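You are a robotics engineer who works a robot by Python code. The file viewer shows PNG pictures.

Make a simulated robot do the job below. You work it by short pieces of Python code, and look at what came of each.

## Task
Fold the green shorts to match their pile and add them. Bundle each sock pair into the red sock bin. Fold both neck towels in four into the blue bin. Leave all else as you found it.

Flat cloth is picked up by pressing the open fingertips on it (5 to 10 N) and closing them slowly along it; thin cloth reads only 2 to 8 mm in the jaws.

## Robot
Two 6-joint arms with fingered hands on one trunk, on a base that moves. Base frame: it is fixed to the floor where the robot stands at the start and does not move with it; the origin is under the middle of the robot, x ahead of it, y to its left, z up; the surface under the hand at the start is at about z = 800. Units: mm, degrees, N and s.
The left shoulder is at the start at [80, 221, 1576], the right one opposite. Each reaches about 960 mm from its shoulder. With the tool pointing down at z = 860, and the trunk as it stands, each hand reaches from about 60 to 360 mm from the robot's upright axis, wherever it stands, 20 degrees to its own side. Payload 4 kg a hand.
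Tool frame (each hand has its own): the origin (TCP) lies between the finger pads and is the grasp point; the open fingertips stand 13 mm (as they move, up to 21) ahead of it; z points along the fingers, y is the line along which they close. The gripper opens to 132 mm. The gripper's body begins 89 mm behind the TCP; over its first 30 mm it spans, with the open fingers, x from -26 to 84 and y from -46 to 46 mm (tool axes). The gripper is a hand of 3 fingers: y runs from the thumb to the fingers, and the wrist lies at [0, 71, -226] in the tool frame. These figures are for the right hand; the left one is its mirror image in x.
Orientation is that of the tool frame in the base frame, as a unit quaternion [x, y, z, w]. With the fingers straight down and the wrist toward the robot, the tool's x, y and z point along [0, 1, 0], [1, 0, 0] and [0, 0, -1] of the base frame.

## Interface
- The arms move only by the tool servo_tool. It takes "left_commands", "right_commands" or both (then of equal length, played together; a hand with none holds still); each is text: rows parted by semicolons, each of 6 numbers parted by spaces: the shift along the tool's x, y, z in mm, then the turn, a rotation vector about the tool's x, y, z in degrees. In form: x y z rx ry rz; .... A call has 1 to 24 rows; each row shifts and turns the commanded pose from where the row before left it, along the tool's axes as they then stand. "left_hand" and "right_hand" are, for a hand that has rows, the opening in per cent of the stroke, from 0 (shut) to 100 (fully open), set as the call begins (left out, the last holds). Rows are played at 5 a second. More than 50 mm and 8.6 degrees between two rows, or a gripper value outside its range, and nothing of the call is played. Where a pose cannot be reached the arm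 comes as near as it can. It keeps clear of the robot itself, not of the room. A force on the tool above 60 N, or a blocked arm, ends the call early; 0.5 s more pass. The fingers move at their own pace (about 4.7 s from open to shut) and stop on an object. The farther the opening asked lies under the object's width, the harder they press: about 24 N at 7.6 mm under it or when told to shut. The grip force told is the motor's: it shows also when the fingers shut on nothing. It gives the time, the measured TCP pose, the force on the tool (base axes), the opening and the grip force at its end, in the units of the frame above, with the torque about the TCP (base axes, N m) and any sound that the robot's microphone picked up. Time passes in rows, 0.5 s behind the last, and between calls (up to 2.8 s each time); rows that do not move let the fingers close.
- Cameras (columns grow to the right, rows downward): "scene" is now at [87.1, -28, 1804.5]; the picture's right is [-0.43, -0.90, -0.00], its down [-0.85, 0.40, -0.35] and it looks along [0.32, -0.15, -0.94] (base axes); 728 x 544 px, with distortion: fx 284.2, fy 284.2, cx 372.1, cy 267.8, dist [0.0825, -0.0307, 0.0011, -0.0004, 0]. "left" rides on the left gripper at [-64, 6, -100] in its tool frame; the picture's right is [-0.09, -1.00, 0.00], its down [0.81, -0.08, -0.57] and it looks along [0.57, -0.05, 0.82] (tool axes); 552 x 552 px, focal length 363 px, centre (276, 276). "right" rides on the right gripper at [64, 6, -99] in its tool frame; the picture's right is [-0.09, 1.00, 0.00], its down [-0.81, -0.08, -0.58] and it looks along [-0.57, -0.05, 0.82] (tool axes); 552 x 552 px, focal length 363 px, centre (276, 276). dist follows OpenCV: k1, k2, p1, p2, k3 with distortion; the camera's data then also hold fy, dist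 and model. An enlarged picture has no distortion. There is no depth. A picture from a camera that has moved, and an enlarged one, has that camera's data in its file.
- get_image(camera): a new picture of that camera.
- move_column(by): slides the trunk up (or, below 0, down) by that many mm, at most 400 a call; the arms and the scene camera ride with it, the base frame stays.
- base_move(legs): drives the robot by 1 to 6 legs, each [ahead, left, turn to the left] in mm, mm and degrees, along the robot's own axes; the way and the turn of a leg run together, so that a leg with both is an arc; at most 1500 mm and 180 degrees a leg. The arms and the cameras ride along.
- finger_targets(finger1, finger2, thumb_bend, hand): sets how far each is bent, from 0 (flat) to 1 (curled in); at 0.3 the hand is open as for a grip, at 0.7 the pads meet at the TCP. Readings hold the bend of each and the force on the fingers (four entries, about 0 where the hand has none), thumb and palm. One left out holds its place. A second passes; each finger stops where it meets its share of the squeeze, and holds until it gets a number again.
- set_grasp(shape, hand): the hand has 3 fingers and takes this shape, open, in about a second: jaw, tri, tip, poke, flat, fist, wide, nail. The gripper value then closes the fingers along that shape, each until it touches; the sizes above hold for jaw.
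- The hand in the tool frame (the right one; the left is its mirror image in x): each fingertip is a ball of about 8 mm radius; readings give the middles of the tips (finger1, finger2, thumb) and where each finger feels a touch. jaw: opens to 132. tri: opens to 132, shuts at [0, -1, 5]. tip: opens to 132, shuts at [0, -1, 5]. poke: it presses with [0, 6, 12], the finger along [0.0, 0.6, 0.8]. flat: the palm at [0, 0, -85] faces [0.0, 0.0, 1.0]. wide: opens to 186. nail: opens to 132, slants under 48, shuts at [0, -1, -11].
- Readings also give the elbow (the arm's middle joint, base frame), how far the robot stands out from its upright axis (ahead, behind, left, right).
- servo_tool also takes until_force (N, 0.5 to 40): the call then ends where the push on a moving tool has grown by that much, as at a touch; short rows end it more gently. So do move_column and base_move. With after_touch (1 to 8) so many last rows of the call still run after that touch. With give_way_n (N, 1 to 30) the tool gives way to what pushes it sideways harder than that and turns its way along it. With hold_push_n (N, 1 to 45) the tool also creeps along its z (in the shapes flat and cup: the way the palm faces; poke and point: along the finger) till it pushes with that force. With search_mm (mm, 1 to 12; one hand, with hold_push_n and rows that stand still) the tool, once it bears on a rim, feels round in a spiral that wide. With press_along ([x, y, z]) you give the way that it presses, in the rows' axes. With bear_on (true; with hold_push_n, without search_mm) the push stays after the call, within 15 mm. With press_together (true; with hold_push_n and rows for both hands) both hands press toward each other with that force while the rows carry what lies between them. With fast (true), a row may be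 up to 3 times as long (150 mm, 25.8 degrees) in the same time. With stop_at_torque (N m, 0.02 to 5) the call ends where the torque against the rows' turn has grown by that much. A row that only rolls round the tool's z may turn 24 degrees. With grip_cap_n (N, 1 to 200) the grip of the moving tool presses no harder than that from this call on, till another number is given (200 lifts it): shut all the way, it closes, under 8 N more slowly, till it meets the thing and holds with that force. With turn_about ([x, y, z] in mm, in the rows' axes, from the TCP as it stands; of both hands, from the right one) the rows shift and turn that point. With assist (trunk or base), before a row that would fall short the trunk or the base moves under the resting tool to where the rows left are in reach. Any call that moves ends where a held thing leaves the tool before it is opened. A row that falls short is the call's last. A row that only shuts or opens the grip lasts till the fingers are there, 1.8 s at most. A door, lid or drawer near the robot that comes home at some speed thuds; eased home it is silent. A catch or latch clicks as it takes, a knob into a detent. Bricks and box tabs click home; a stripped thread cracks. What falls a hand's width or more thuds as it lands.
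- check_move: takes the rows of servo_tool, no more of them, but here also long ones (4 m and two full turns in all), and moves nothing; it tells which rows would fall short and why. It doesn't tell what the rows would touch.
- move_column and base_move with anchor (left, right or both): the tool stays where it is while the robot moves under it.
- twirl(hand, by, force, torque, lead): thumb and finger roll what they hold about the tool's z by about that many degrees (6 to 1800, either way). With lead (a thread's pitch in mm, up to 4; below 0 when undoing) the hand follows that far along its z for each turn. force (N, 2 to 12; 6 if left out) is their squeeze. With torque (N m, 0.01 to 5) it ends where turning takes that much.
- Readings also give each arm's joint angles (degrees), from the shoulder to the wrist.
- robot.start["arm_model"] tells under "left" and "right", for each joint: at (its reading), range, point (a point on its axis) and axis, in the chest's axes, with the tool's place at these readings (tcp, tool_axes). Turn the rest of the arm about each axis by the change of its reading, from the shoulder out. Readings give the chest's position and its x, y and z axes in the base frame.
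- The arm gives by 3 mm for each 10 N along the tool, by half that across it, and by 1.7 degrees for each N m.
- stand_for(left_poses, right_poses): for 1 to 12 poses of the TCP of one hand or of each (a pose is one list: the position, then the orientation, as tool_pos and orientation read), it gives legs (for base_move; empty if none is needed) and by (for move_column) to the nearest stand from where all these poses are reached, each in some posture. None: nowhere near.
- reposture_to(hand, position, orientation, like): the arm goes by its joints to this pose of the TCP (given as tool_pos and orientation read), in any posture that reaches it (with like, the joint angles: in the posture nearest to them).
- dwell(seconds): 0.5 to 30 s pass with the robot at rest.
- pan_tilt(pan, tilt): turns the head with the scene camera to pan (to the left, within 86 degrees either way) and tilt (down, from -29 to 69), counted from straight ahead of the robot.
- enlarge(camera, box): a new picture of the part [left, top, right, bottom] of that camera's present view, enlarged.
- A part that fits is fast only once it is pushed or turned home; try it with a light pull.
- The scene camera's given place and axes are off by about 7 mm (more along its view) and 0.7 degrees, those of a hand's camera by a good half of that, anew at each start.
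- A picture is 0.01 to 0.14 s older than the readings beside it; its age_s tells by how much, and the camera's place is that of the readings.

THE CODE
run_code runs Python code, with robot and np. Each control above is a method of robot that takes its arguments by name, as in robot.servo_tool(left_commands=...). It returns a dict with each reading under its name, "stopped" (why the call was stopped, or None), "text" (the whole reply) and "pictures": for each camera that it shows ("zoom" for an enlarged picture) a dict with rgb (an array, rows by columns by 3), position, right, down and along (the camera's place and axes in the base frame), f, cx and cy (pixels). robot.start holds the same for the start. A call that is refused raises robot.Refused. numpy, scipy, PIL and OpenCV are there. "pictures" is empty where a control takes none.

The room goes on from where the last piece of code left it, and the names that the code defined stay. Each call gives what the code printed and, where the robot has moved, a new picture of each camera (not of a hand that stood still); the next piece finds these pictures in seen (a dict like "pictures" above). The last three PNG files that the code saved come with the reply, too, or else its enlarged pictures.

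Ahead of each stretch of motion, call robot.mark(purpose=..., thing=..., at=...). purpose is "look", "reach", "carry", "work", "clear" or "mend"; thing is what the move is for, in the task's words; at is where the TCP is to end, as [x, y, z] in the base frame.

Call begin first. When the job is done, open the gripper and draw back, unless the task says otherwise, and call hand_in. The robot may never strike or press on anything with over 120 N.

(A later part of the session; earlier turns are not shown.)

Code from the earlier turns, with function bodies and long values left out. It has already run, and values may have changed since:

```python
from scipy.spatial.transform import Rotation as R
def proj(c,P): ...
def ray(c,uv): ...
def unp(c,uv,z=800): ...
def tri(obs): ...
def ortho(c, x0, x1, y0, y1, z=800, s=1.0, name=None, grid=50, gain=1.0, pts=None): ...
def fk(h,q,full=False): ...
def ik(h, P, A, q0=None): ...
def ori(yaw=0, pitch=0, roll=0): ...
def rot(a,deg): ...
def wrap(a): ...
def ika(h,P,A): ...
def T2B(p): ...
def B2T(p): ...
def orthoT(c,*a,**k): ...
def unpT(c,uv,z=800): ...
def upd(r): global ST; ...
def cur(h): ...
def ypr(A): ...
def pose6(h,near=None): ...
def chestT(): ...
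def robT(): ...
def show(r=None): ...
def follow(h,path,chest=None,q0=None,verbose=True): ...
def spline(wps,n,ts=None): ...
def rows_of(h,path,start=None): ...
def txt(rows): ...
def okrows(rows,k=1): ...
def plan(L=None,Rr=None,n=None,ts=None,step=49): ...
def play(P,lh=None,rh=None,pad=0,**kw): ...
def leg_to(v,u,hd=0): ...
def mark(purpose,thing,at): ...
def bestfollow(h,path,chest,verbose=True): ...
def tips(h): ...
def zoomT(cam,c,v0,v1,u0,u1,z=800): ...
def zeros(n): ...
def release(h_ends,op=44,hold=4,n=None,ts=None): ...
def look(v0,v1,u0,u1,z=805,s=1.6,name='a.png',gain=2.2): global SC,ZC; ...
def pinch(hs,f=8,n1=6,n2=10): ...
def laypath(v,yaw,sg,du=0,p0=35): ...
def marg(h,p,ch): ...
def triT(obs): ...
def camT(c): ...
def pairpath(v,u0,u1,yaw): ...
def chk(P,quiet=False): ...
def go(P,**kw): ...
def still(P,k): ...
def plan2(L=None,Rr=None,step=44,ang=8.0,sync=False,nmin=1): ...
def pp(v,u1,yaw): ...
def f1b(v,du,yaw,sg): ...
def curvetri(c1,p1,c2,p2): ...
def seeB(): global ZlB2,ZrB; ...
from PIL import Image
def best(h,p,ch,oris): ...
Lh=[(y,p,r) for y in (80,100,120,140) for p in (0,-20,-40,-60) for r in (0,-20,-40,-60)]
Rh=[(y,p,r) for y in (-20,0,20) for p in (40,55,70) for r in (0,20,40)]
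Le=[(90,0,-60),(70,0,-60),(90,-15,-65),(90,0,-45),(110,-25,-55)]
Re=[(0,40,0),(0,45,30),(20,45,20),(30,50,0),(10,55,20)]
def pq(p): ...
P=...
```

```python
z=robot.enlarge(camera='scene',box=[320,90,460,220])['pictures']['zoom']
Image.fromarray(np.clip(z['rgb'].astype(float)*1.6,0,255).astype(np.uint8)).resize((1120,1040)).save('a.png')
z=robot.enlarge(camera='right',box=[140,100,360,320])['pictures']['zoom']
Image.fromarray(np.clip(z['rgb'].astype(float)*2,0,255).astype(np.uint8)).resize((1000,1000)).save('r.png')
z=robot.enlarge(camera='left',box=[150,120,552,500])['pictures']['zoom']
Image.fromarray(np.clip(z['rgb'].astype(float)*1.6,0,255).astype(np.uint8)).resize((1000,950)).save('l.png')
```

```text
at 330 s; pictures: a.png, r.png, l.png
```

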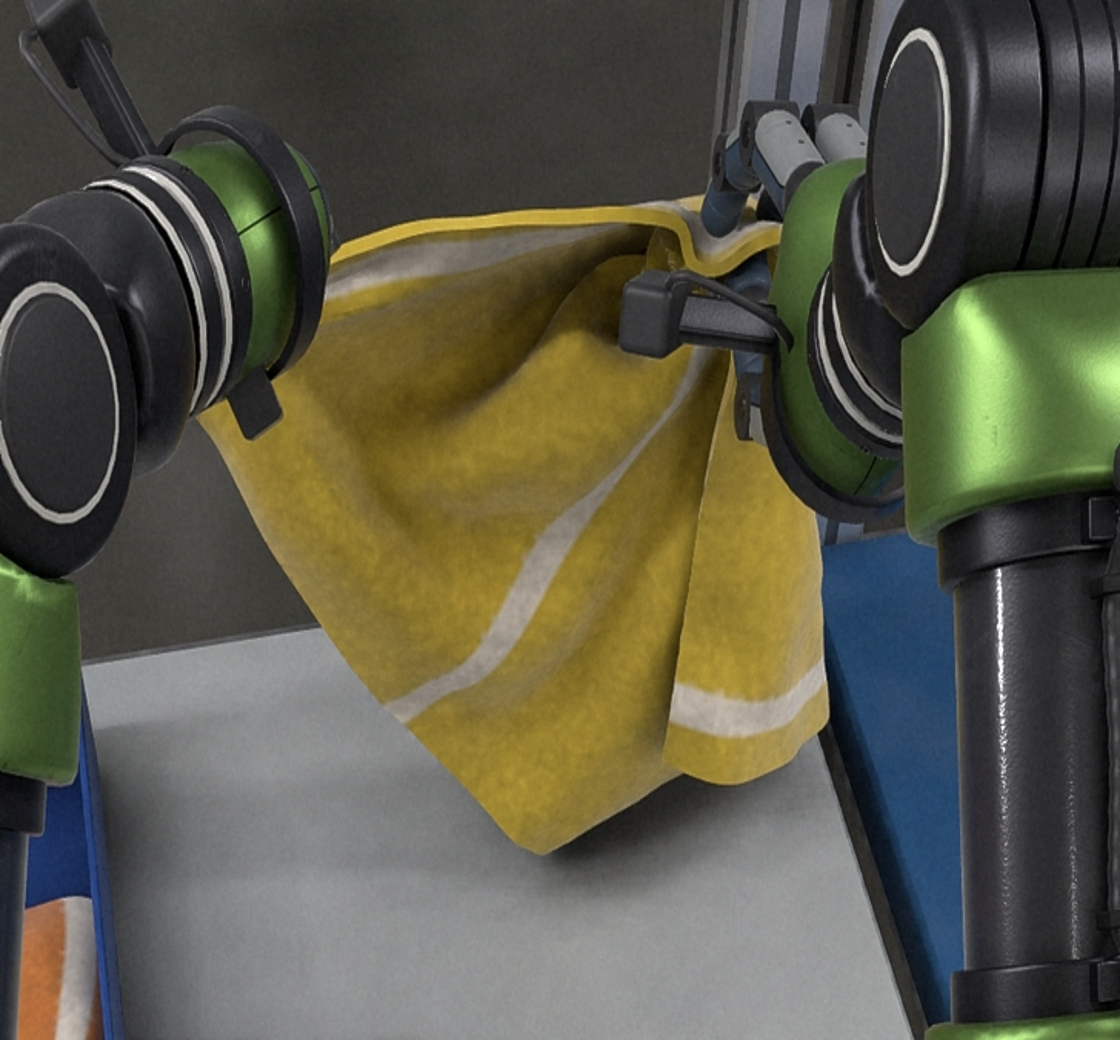

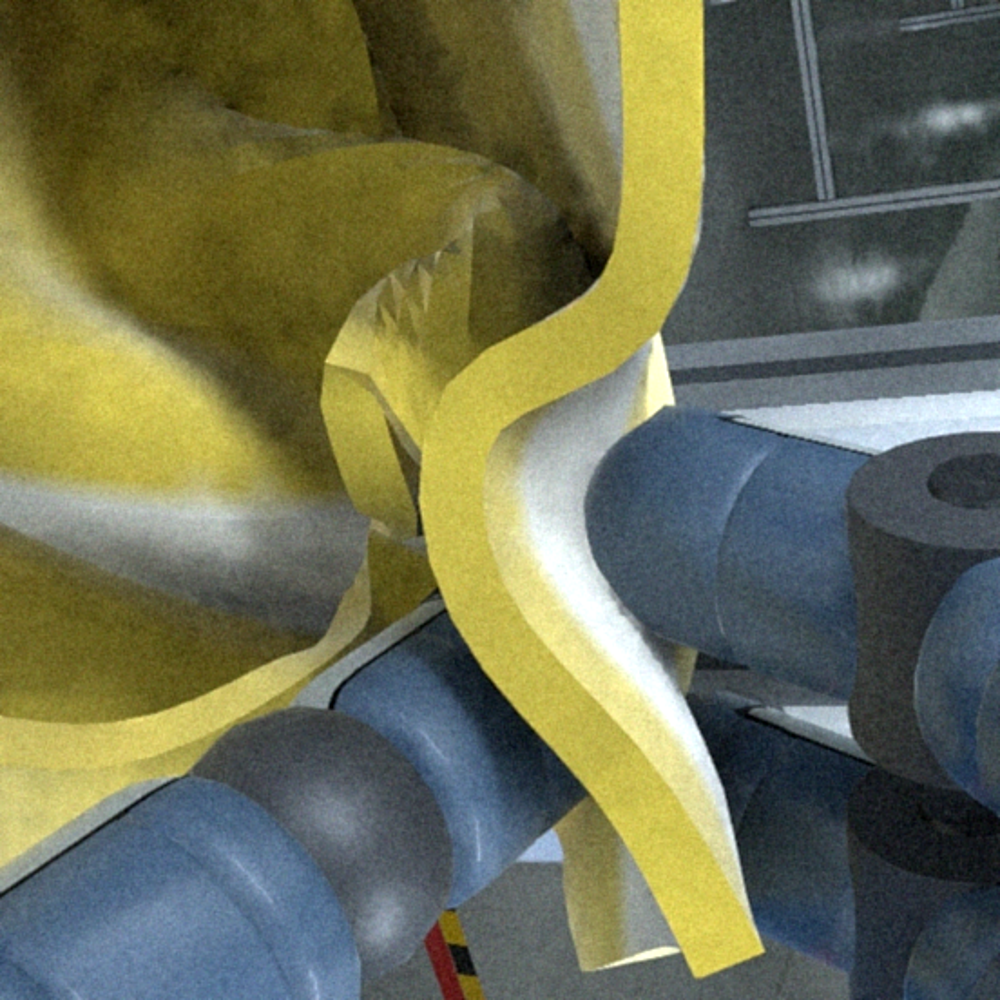

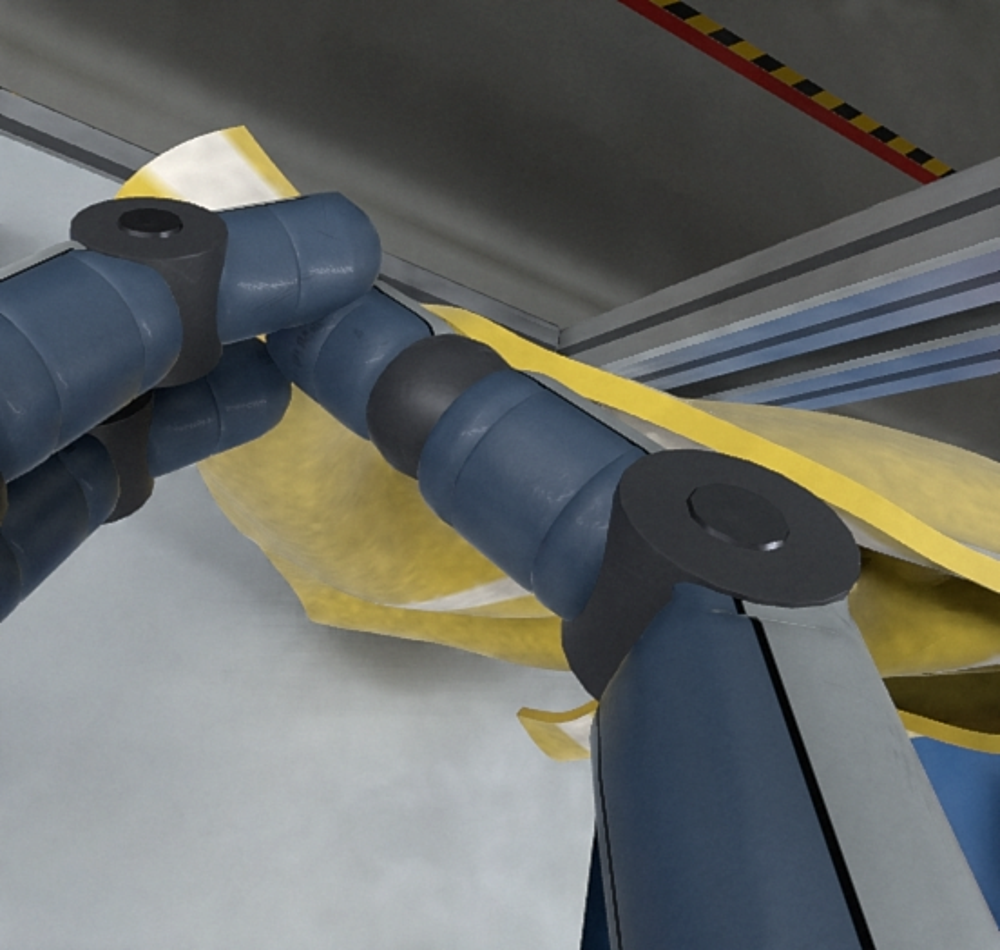

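```python
P=plan2(L=[[889,-880,1170,100,-20,-52],[885,-935,1280,100,-20,-55]],
        Rr=[[875,-1045,1068,-35,38,50],[865,-1010,1078,-50,5,75]],sync=True,nmin=9)
print(np.linalg.norm(P['left'][:,:3]-P['right'][:,:3],axis=1).round())
print(ori(-50,5,75).round(2))
ok=chk(P)
if ok:
    mark('mend','yellow neck towel: let the caught fold drop',[865,-1010,1078])
    r=play(P); show(r)
    r=upd(robot.servo_tool(right_commands=zeros(9),right_hand=45)); show(r)
```

```text
[204. 200. 196. 194. 195. 196. 199. 202. 208. 216.]
[[ 0.14  0.64  0.75]
 [ 0.23 -0.76  0.6 ]
 [ 0.96  0.09 -0.26]]
left margins [43, 42, 42, 42, 42, 42, 43, 42, 41, 41] maxjump 3 end q [-18, 53, 0, 99, 12, -74, 123]
right margins [10, 5, 2, 1, 1, 2, 4, 6, 10, 14] maxjump 8 end q [4, 42, 0, 72, 79, -100, 29]
every row is in reach
stopped: None | sound []
t 336.1 robot [ 108.4 -820.5  -10.2] cz 1288.0
left [ 884.9 -935.  1279.9   99.8  -19.9  -54.9] F [2.5, 1.2, -2.2] w 0.0 g 23.9 q [-18, 53, 0, 100, 12, -75, 123]
right [  865.2 -1011.2  1078.3   -49.8     5.3    74.7] F [-1.3, 0.2, 5.3] w 0.0 g 23.9 q [4, 42, 0, 74, 78, -100, 30]
stopped: None | sound []
t 338.8 robot [ 108.4 -820.5  -10.2] cz 1288.0
left [ 884.8 -935.  1280.    99.8  -19.9  -54.9] F [2.9, 1.5, -1.7] w 0.0 g 23.9 q [-18, 53, 0, 100, 12, -75, 123]
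right [  865.2 -1011.2  1078.3   -49.9     5.2    74.7] F [-1.4, 0.1, 5.0] w 59.4 g 0.1 q [4, 42, 0, 74, 78, -100, 30]
at 339 s; pictures: scene, right, left
```

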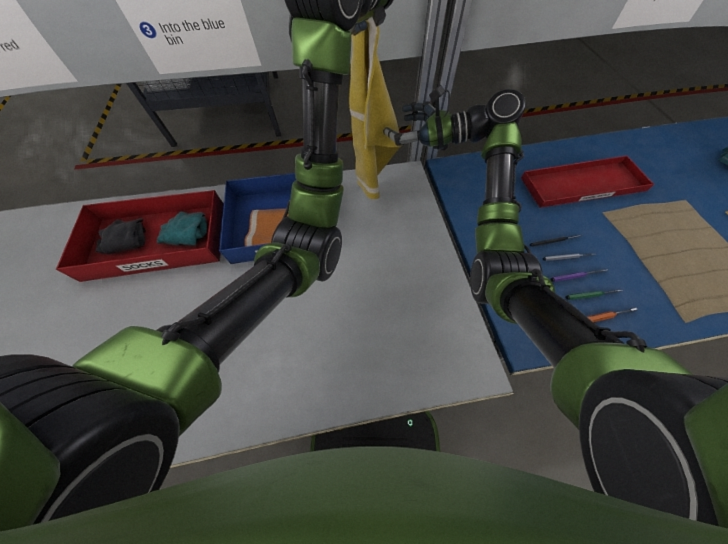

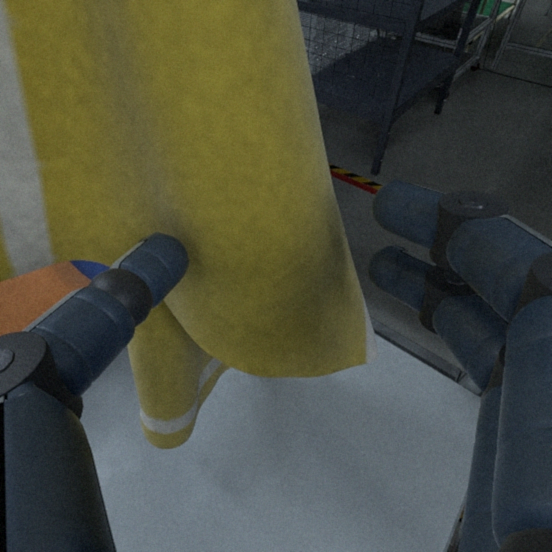

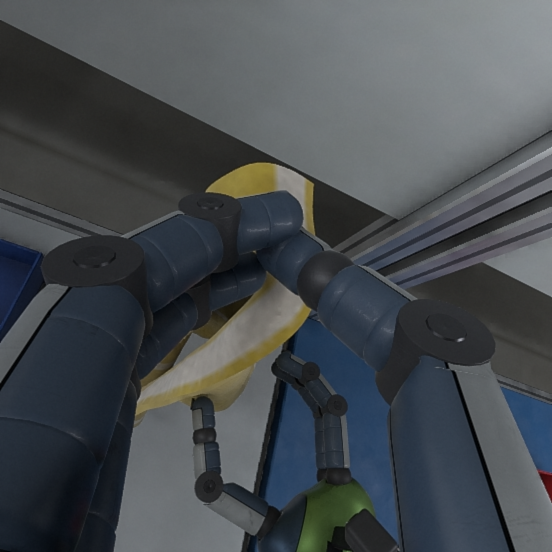

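```python
zs=robot.enlarge(camera='scene',box=[310,10,450,210])['pictures']['zoom']
print(zs['rgb'].shape)
Image.fromarray(np.clip(zs['rgb'].astype(float)*1.6,0,255).astype(np.uint8)).resize((zs['rgb'].shape[1]*2,zs['rgb'].shape[0]*2)).save('a.png')
cr=robot.get_image(camera='right')['pictures']['right']
Image.fromarray(np.clip(cr['rgb'].astype(float)*2,0,255).astype(np.uint8)).resize((1104,1104)).save('r.png')
zl=robot.enlarge(camera='left',box=[100,220,360,480])['pictures']['zoom']
print(zl['rgb'].shape)
Image.fromarray(np.clip(zl['rgb'].astype(float)*1.6,0,255).astype(np.uint8)).resize((1104,1104)).save('l.png')
```

```text
(543, 728, 3)
(552, 552, 3)
at 344 s; pictures: a.png, r.png, l.png
```

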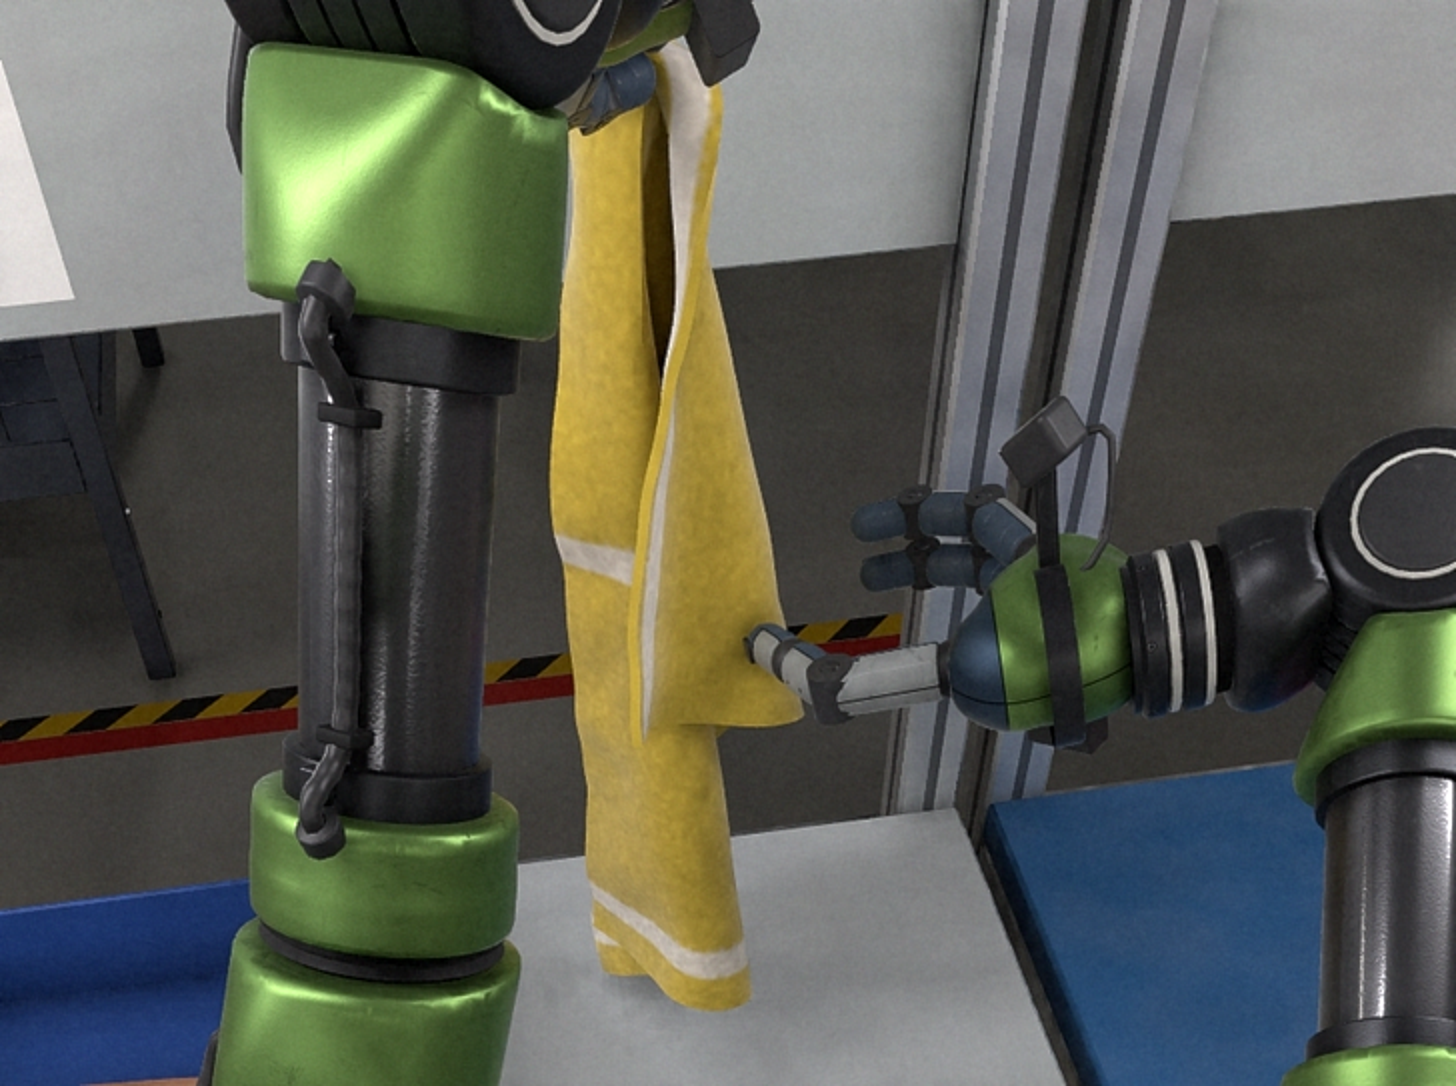

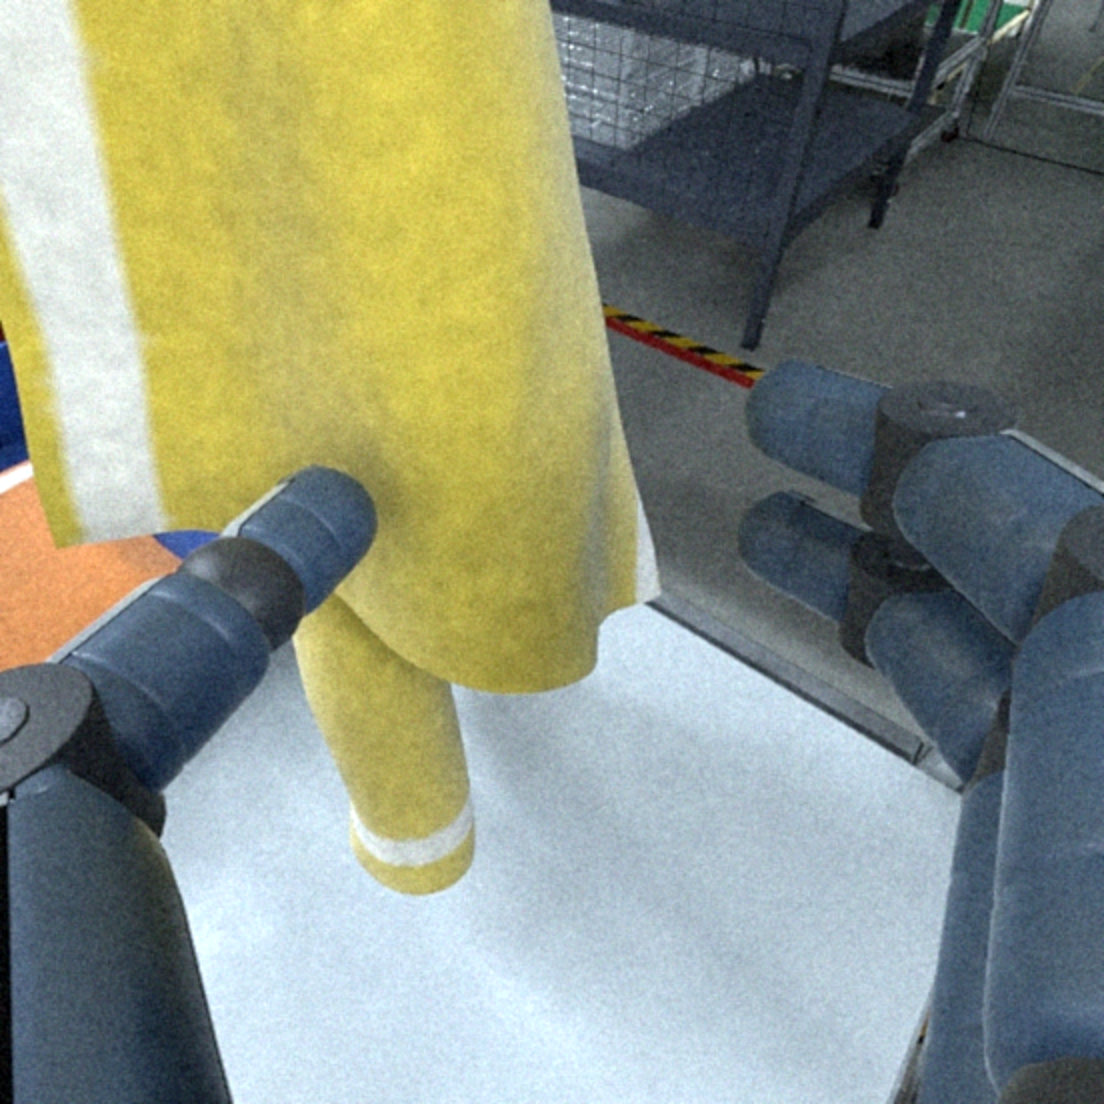

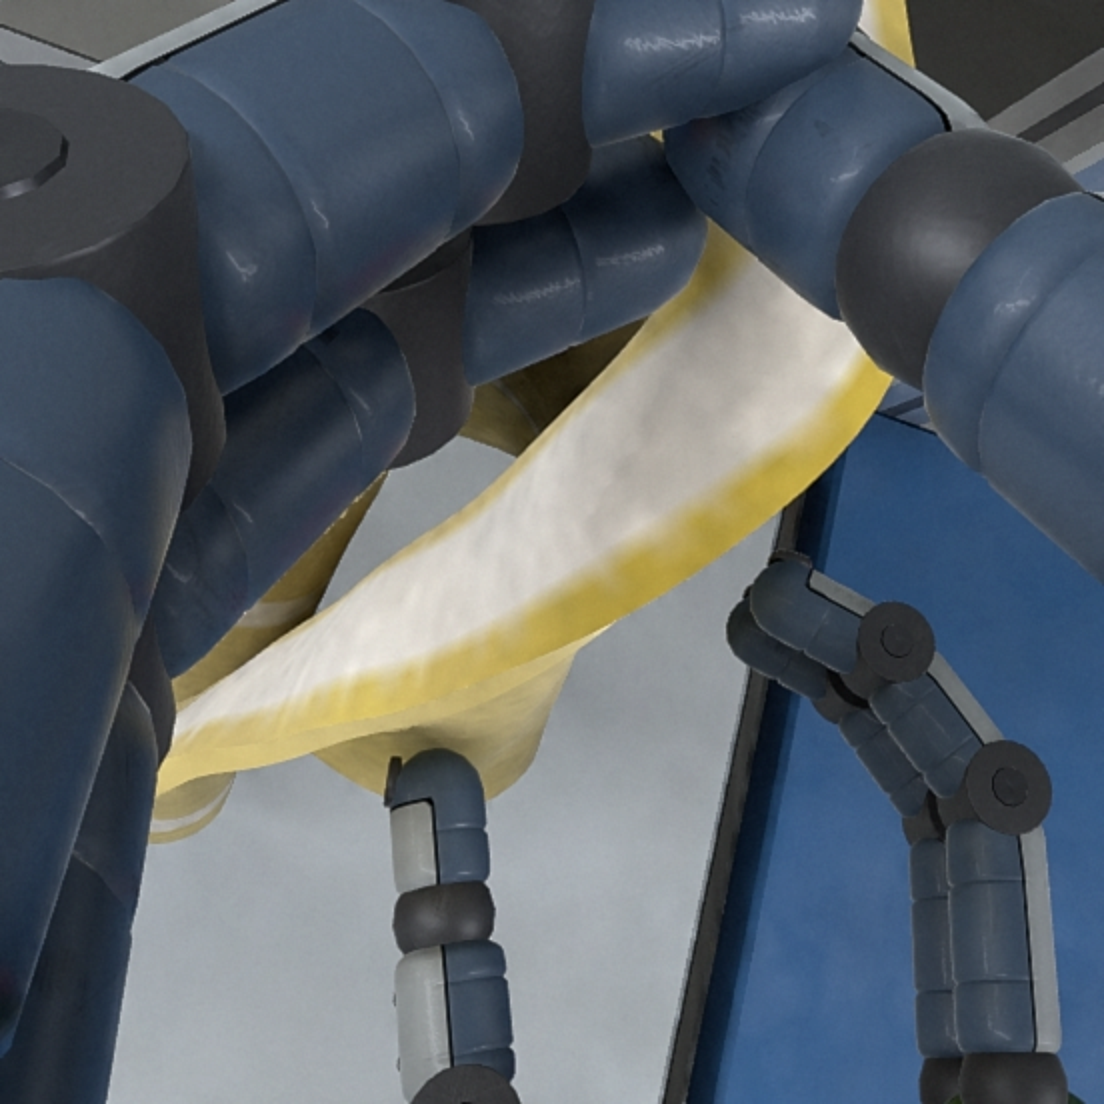

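```python
zs=robot.enlarge(camera='scene',box=[355,100,415,160])['pictures']['zoom']
Image.fromarray(np.clip(zs['rgb'].astype(float)*1.6,0,255).astype(np.uint8)).resize((zs['rgb'].shape[1]*2,zs['rgb'].shape[0]*2)).save('a.png')
cr=robot.get_image(camera='right')['pictures']['right']
Image.fromarray(np.clip(cr['rgb'].astype(float)*2,0,255).astype(np.uint8)).resize((1104,1104)).save('r.png')
cl=robot.get_image(camera='left')['pictures']['left']
Image.fromarray(np.clip(cl['rgb'].astype(float)*1.6,0,255).astype(np.uint8)).resize((1104,1104)).save('l.png')
print(tips('right'))
```

```text
[[  895.97878072 -1033.19366744  1091.6881478 ]
 [  891.6411158  -1040.48641691  1068.95006371]
 [  843.19414416  -978.84729868  1073.64474608]]
at 348 s; pictures: a.png, r.png, l.png
```

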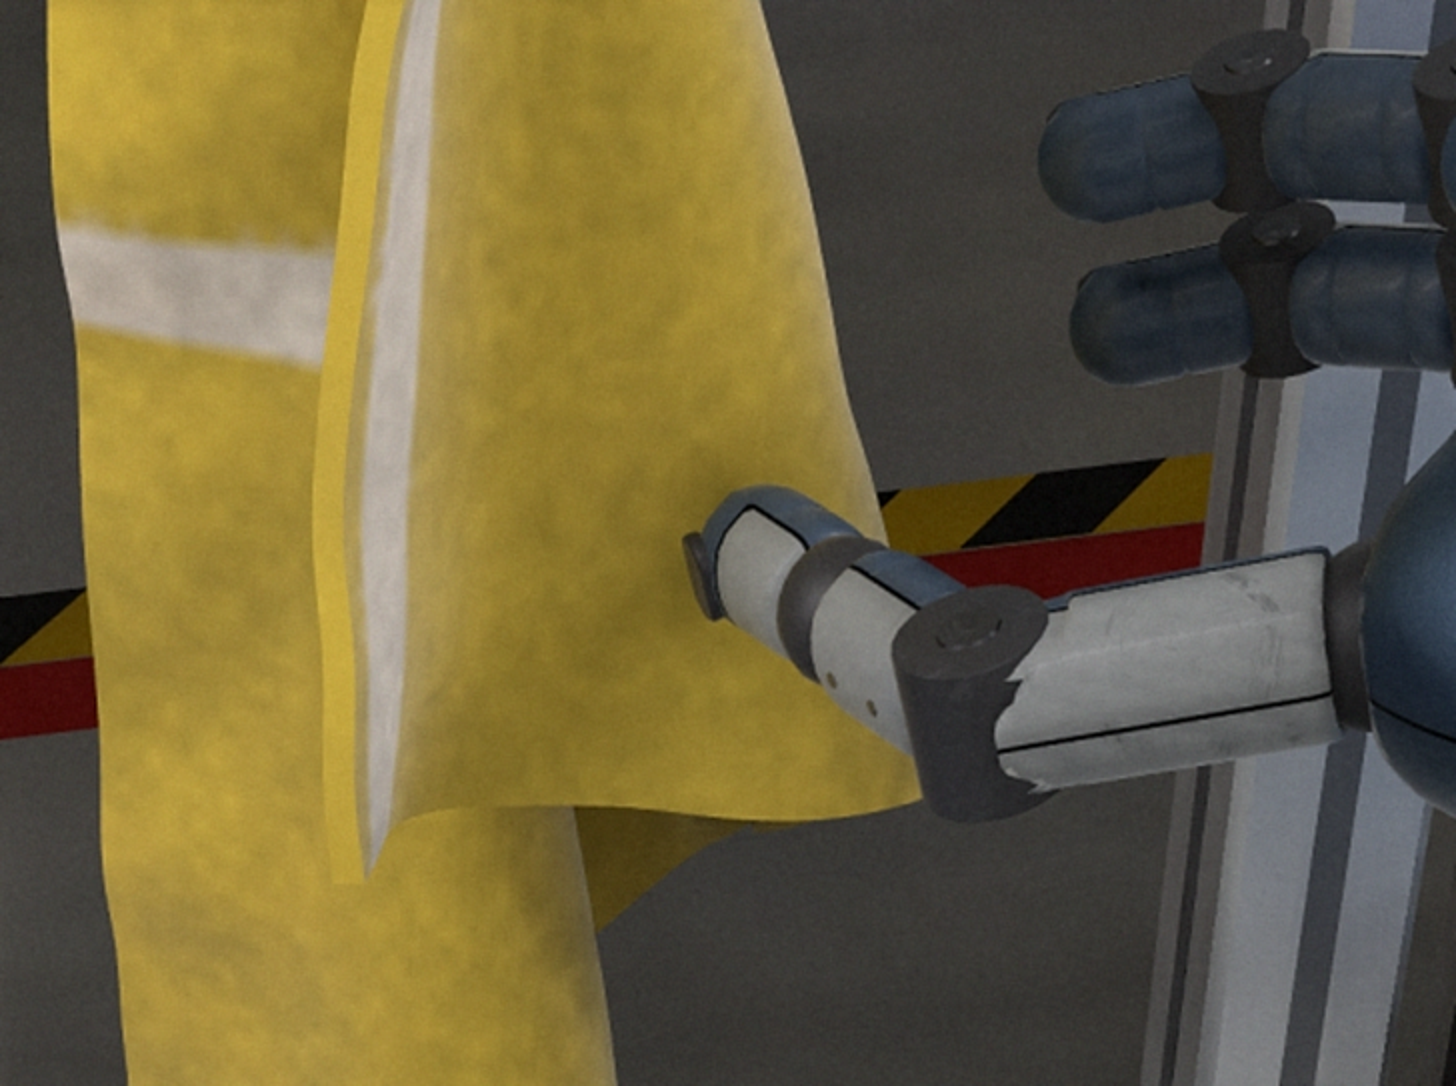

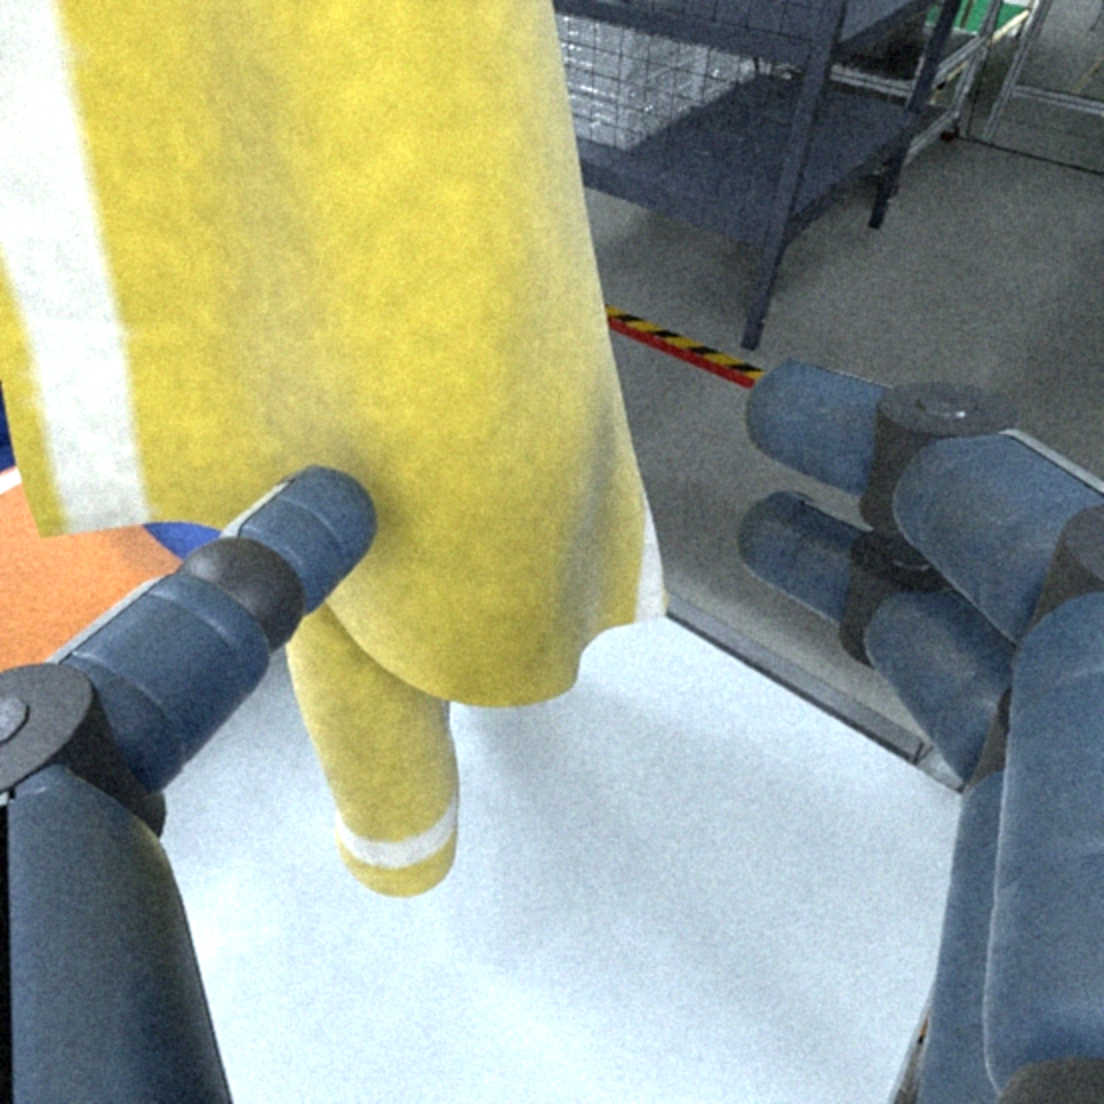

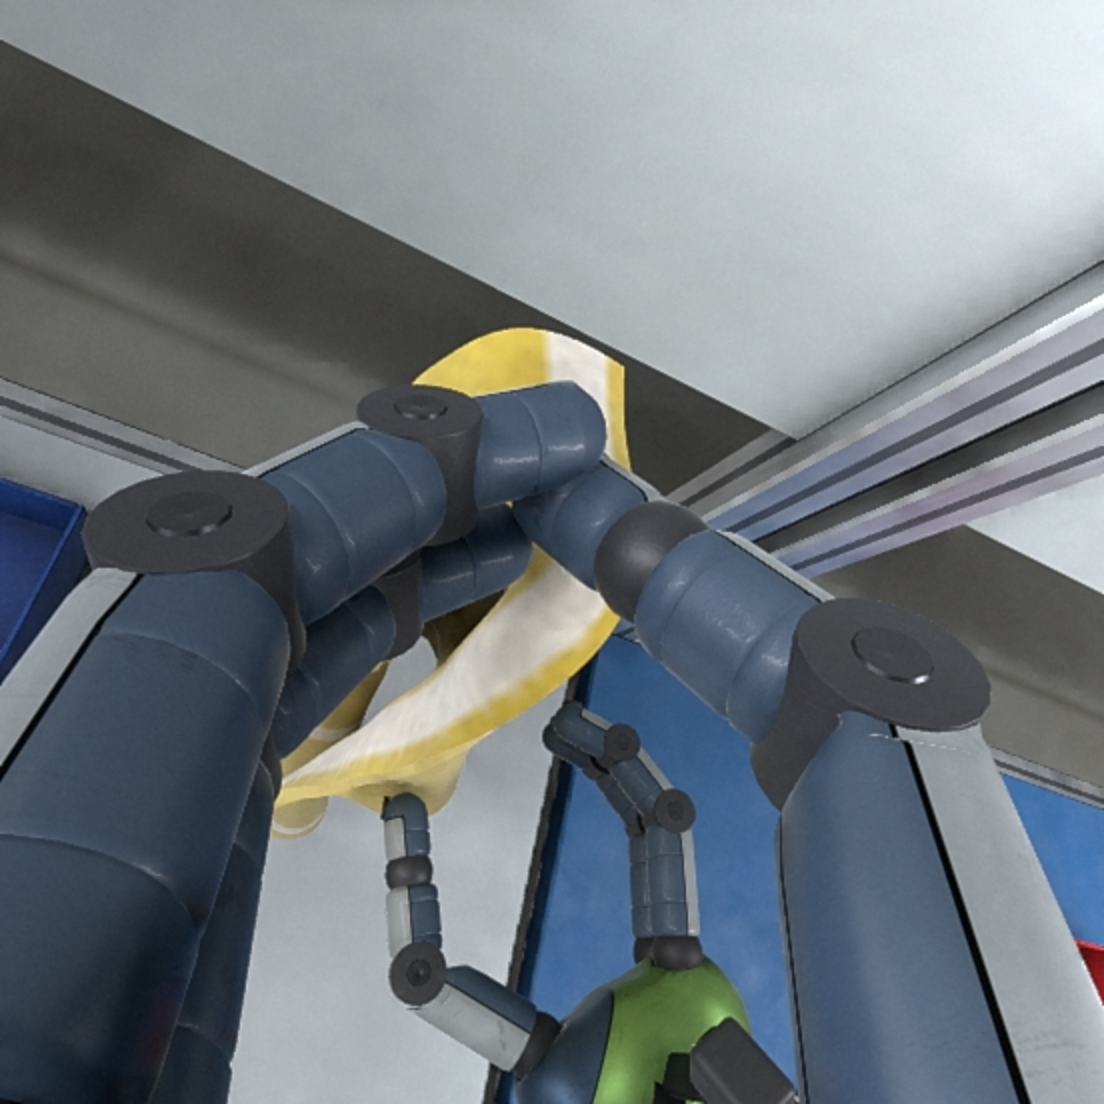

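```python
print('corner',triT([(zs,(365/2,880/2)),(cr,(42/2,536/2))]))
print('stripe in',triT([(zs,(392/2,825/2)),(cr,(152/2,523/2))]))
print('thumb proj scene',proj(camT(zs),tips('right')[2])*2,'right',proj(camT(cr),tips('right'))*2)
print('short edge'); curvetri(cr,[(20/2,460/2),(1,380/2)],zs,[(365/2,880/2),(355/2,700/2),(345/2,500/2),(360/2,250/2),(405/2,0)])
print('stripe inner'); curvetri(cr,[(135/2,400/2),(110/2,260/2),(85/2,120/2),(62/2,0)],zs,[(392/2,825/2),(405/2,650/2),(412/2,450/2),(422/2,250/2),(438/2,0)])
print('long edge'); curvetri(cr,[(215/2,528/2),(340/2,612/2),(400/2,675/2),(490/2,706/2)],zs,[(392/2,825/2),(450/2,808/2),(600/2,806/2),(780/2,822/2),(920/2,800/2)])
```

```text
corner (array([ 815.5, -920.1, 1059.3]), array([3.4, 3.4]))
stripe in (array([ 832.9, -926.7, 1053.3]), array([3.7, 3.7]))
thumb proj scene [780.95742526 620.95588404] right [[784.95267076 418.15336911]
 [779.14884602 548.78563203]
 [326.76279935 528.14969541]]
short edge
(10.0, 230.0) [ 819.  -918.4 1071.7] 0.1
(1, 190.0) [ 824.4 -918.7 1087.2] 0.1
stripe inner
(67.5, 200.0) [ 840.1 -927.9 1077.8] 0.0
(55.0, 130.0) [ 846.8 -930.5 1104.2] 0.1
(42.5, 60.0) [ 851.8 -932.8 1124.7] 0.0
(31.0, 0) [ 854.9 -934.5 1138.8] 0.0
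long edge
(107.5, 264.0) [ 837.2 -944.  1054.4] 0.0
(170.0, 306.0) [ 842.4 -973.5 1044.8] 0.0
(200.0, 337.5) [ 839.4 -994.4 1046.2] 0.0
(245.0, 353.0) [  851.5 -1004.7  1034.3] 3.0
at 348 s; pictures: none, as the robot has not moved
```

```python
o=np.array([21,71])
S=lambda x,y:tuple((np.array([x,y])+o)/2)
print('corner',triT([(zs,S(365,880)),(cr,(42/2,536/2))]))
print('stripe in',triT([(zs,S(392,825)),(cr,(152/2,523/2))]))
print('short edge'); curvetri(cr,[(20/2,460/2),(1,380/2)],zs,[S(365,880),S(355,700),S(345,500),S(360,250),S(405,0)])
print('stripe inner'); curvetri(cr,[(135/2,400/2),(110/2,260/2),(85/2,120/2),(62/2,0)],zs,[S(392,825),S(405,650),S(412,450),S(422,250),S(438,0)])
print('long edge'); curvetri(cr,[(215/2,528/2),(340/2,612/2),(400/2,675/2),(490/2,706/2)],zs,[S(392,825),S(450,808),S(600,806),S(780,822),S(920,800)])
print('left body', triT([(zs,S(65,275)),(cl,(345/2,735/2))]))
ch=[116.8,-818.6,1288,-10.2]
for yaw in (-60,-80,-100,-120):
    print(yaw,[(ro,marg('right',[835,-930,1070,yaw,0,ro],ch)) for ro in (45,60,75,90,105)])
```

```text
corner (array([ 813.1, -919.8, 1054.7]), array([1., 1.]))
stripe in (array([ 830.7, -926.6, 1048.5]), array([0.7, 0.7]))
short edge
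(10.0, 230.0) [ 818.8 -920.5 1073.2] 0.0
(1, 190.0) [ 824.1 -920.9 1088.4] 0.0
stripe inner
(67.5, 200.0) [ 839.2 -931.  1079.7] 0.0
(55.0, 130.0) [ 845.7 -933.5 1105.6] 0.0
(42.5, 60.0) [ 850.6 -935.8 1125.7] 0.1
(31.0, 0) [ 853.7 -937.4 1139.5] 0.0
long edge
(107.5, 264.0) [ 841.6 -928.6 1039.4] 0.2
(170.0, 306.0) [ 846.2 -965.1 1033. ] 0.0
(200.0, 337.5) [ 844.4 -985.4 1029.8] 0.0
(245.0, 353.0) [  853.3 -1002.8  1023.3] 0.0
left body (array([ 863.2, -913.2, 1112.3]), array([22.1, 22.1]))
-60 [(45, 10), (60, 20), (75, 30), (90, 37), (105, 40)]
-80 [(45, 22), (60, 34), (75, 43), (90, 47), (105, 55)]
-100 [(45, 31), (60, 41), (75, 40), (90, 43), (105, 51)]
-120 [(45, 37), (60, 45), (75, 45), (90, 49), (105, 39)]
at 348 s; pictures: none, as the robot has not moved
```

```python
mark('reach','yellow neck towel: hanging corner',[832,-926,1073])
P=plan2(Rr=[[815,-1010,1077,-63,3,77],[772,-965,1075,-85,0,79],[772,-914,1074,-103,0,80]],nmin=7)
r=go(P,rh=36)
```

```text
right margins [20, 27, 35, 32, 28, 28, 29] maxjump 19 end q [-27, 12, 0, 117, 15, -47, 85]
every row is in reach
stopped: None | sound []
t 350.2 robot [ 108.4 -820.5  -10.2] cz 1288.0
left [ 884.9 -934.3 1280.    99.9  -20.   -54.9] F [2.3, 1.3, -1.3] w 0.0 g 24.5 q [-18, 53, 0, 100, 12, -75, 123]
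right [ 772.2 -912.6 1073.7 -103.4   -0.2   80.1] F [-3.2, 0.7, 5.4] w 47.5 g 0.1 q [-28, 12, 0, 117, 13, -47, 86]
at 350 s; pictures: scene, right
```

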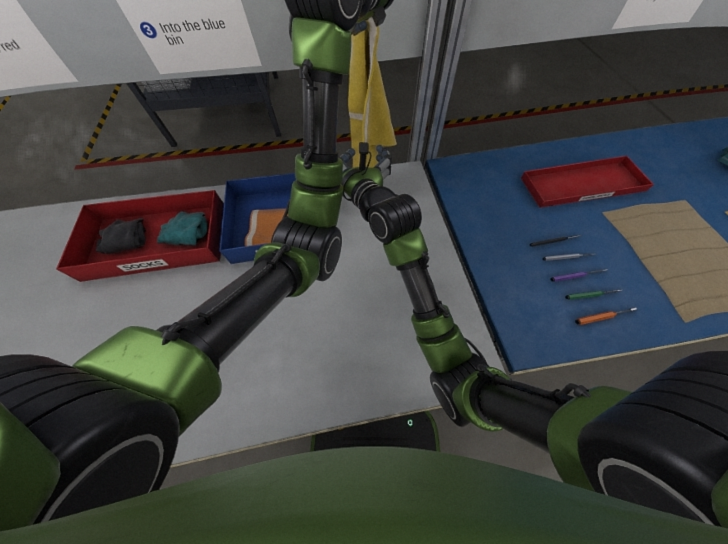

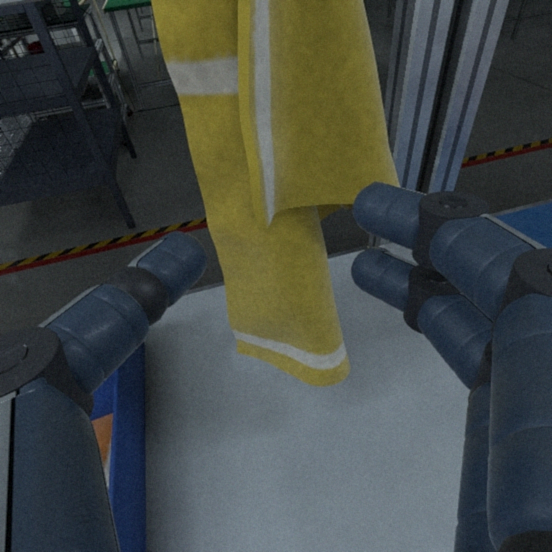

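```python
cr2=robot.get_image(camera='right')['pictures']['right']
from PIL import ImageDraw
im=Image.fromarray(np.clip(cr2['rgb'].astype(float)*2,0,255).astype(np.uint8)).resize((1104,1104)); d=ImageDraw.Draw(im)
for p,c in [((813.1,-919.8,1054.7),'red'),((830.7,-926.6,1048.5),'red'),((824.1,-920.9,1088.4),'red'),((845.7,-933.5,1105.6),'red'),((832,-926,1073),'blue')]:
    x,y=proj(camT(cr2),np.array(p))*2; d.ellipse([x-4,y-4,x+4,y+4],fill=c)
im.save('r.png')
```

```text
at 353 s; pictures: r.png
```

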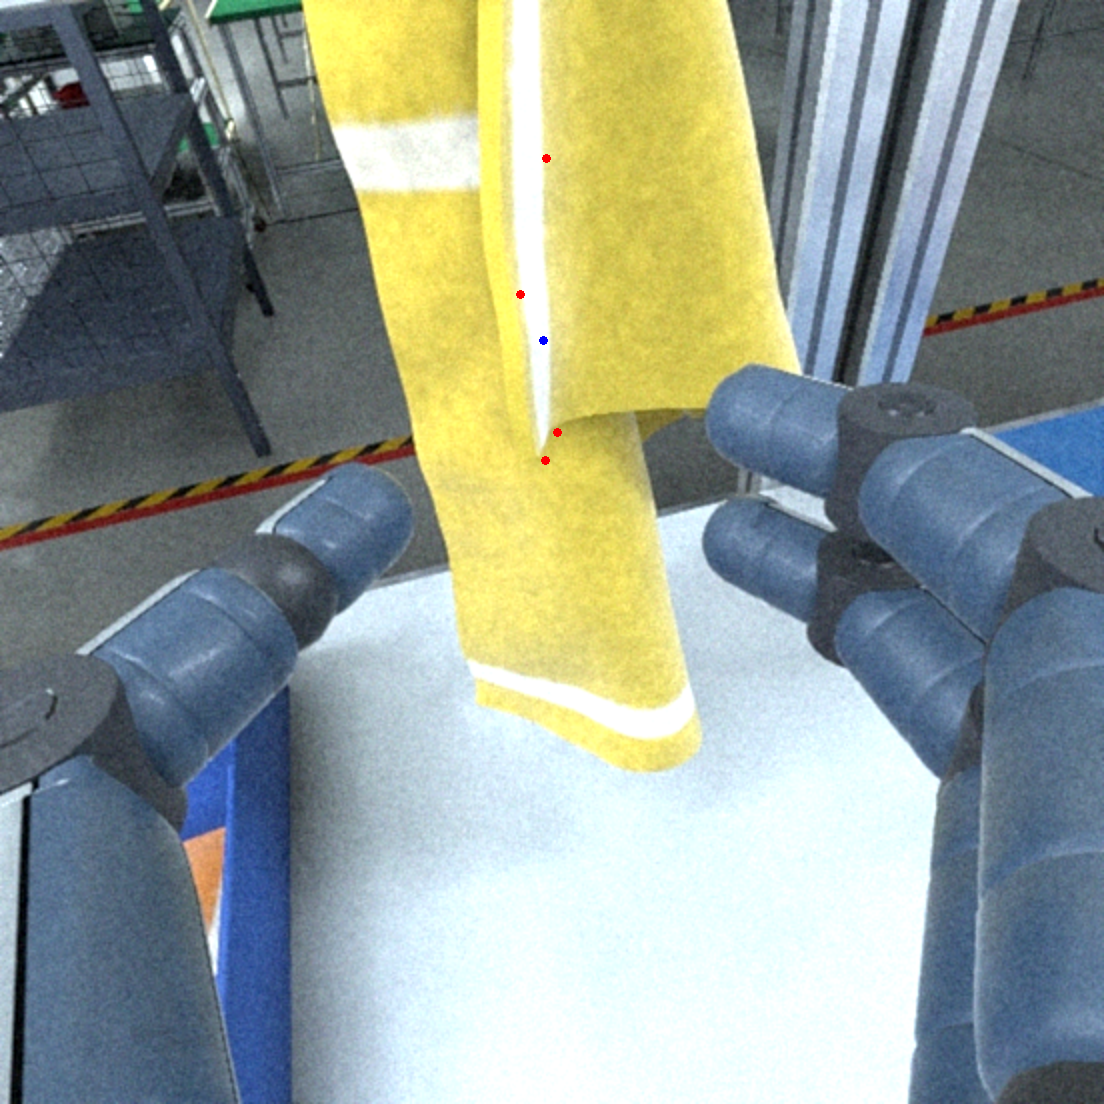

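```python
P=plan2(Rr=[[831,-923,1072,-104,0,80]],step=16)
if chk(P):
    r=play(P,rh=20,pad=1); show(r)
    r=upd(robot.servo_tool(right_commands=zeros(6),right_hand=0)); show(r)
z=robot.enlarge(camera='right',box=[120,60,420,360])['pictures']['zoom']
Image.fromarray(np.clip(z['rgb'].astype(float)*2,0,255).astype(np.uint8)).resize((1000,1000)).save('r.png')
```

```text
right margins [32, 35, 38, 40] maxjump 3 end q [-24, 19, 0, 106, 18, -44, 81]
every row is in reach
stopped: None | sound []
t 357.6 robot [ 108.4 -820.5  -10.2] cz 1288.0
left [ 885.3 -934.5 1280.    99.9  -20.   -54.9] F [2.3, 1.7, -0.8] w 0.0 g 23.7 q [-18, 53, 0, 100, 12, -75, 123]
right [ 831.  -923.3 1072.6 -103.9   -0.1   80. ] F [-3.8, 1.0, 5.7] w 24.4 g 0.0 q [-24, 19, 0, 107, 18, -45, 82]
stopped: None | sound []
t 360.4 robot [ 108.4 -820.5  -10.2] cz 1288.0
left [ 885.1 -934.4 1280.1   99.9  -20.   -54.9] F [2.0, 1.7, -1.6] w 0.0 g 23.9 q [-18, 53, 0, 100, 12, -75, 123]
right [ 830.9 -923.3 1072.9 -103.9   -0.3   80. ] F [-3.7, 1.1, 6.0] w 0.0 g 23.7 q [-24, 19, 0, 107, 18, -45, 82]
at 361 s; pictures: scene, right, r.png
```

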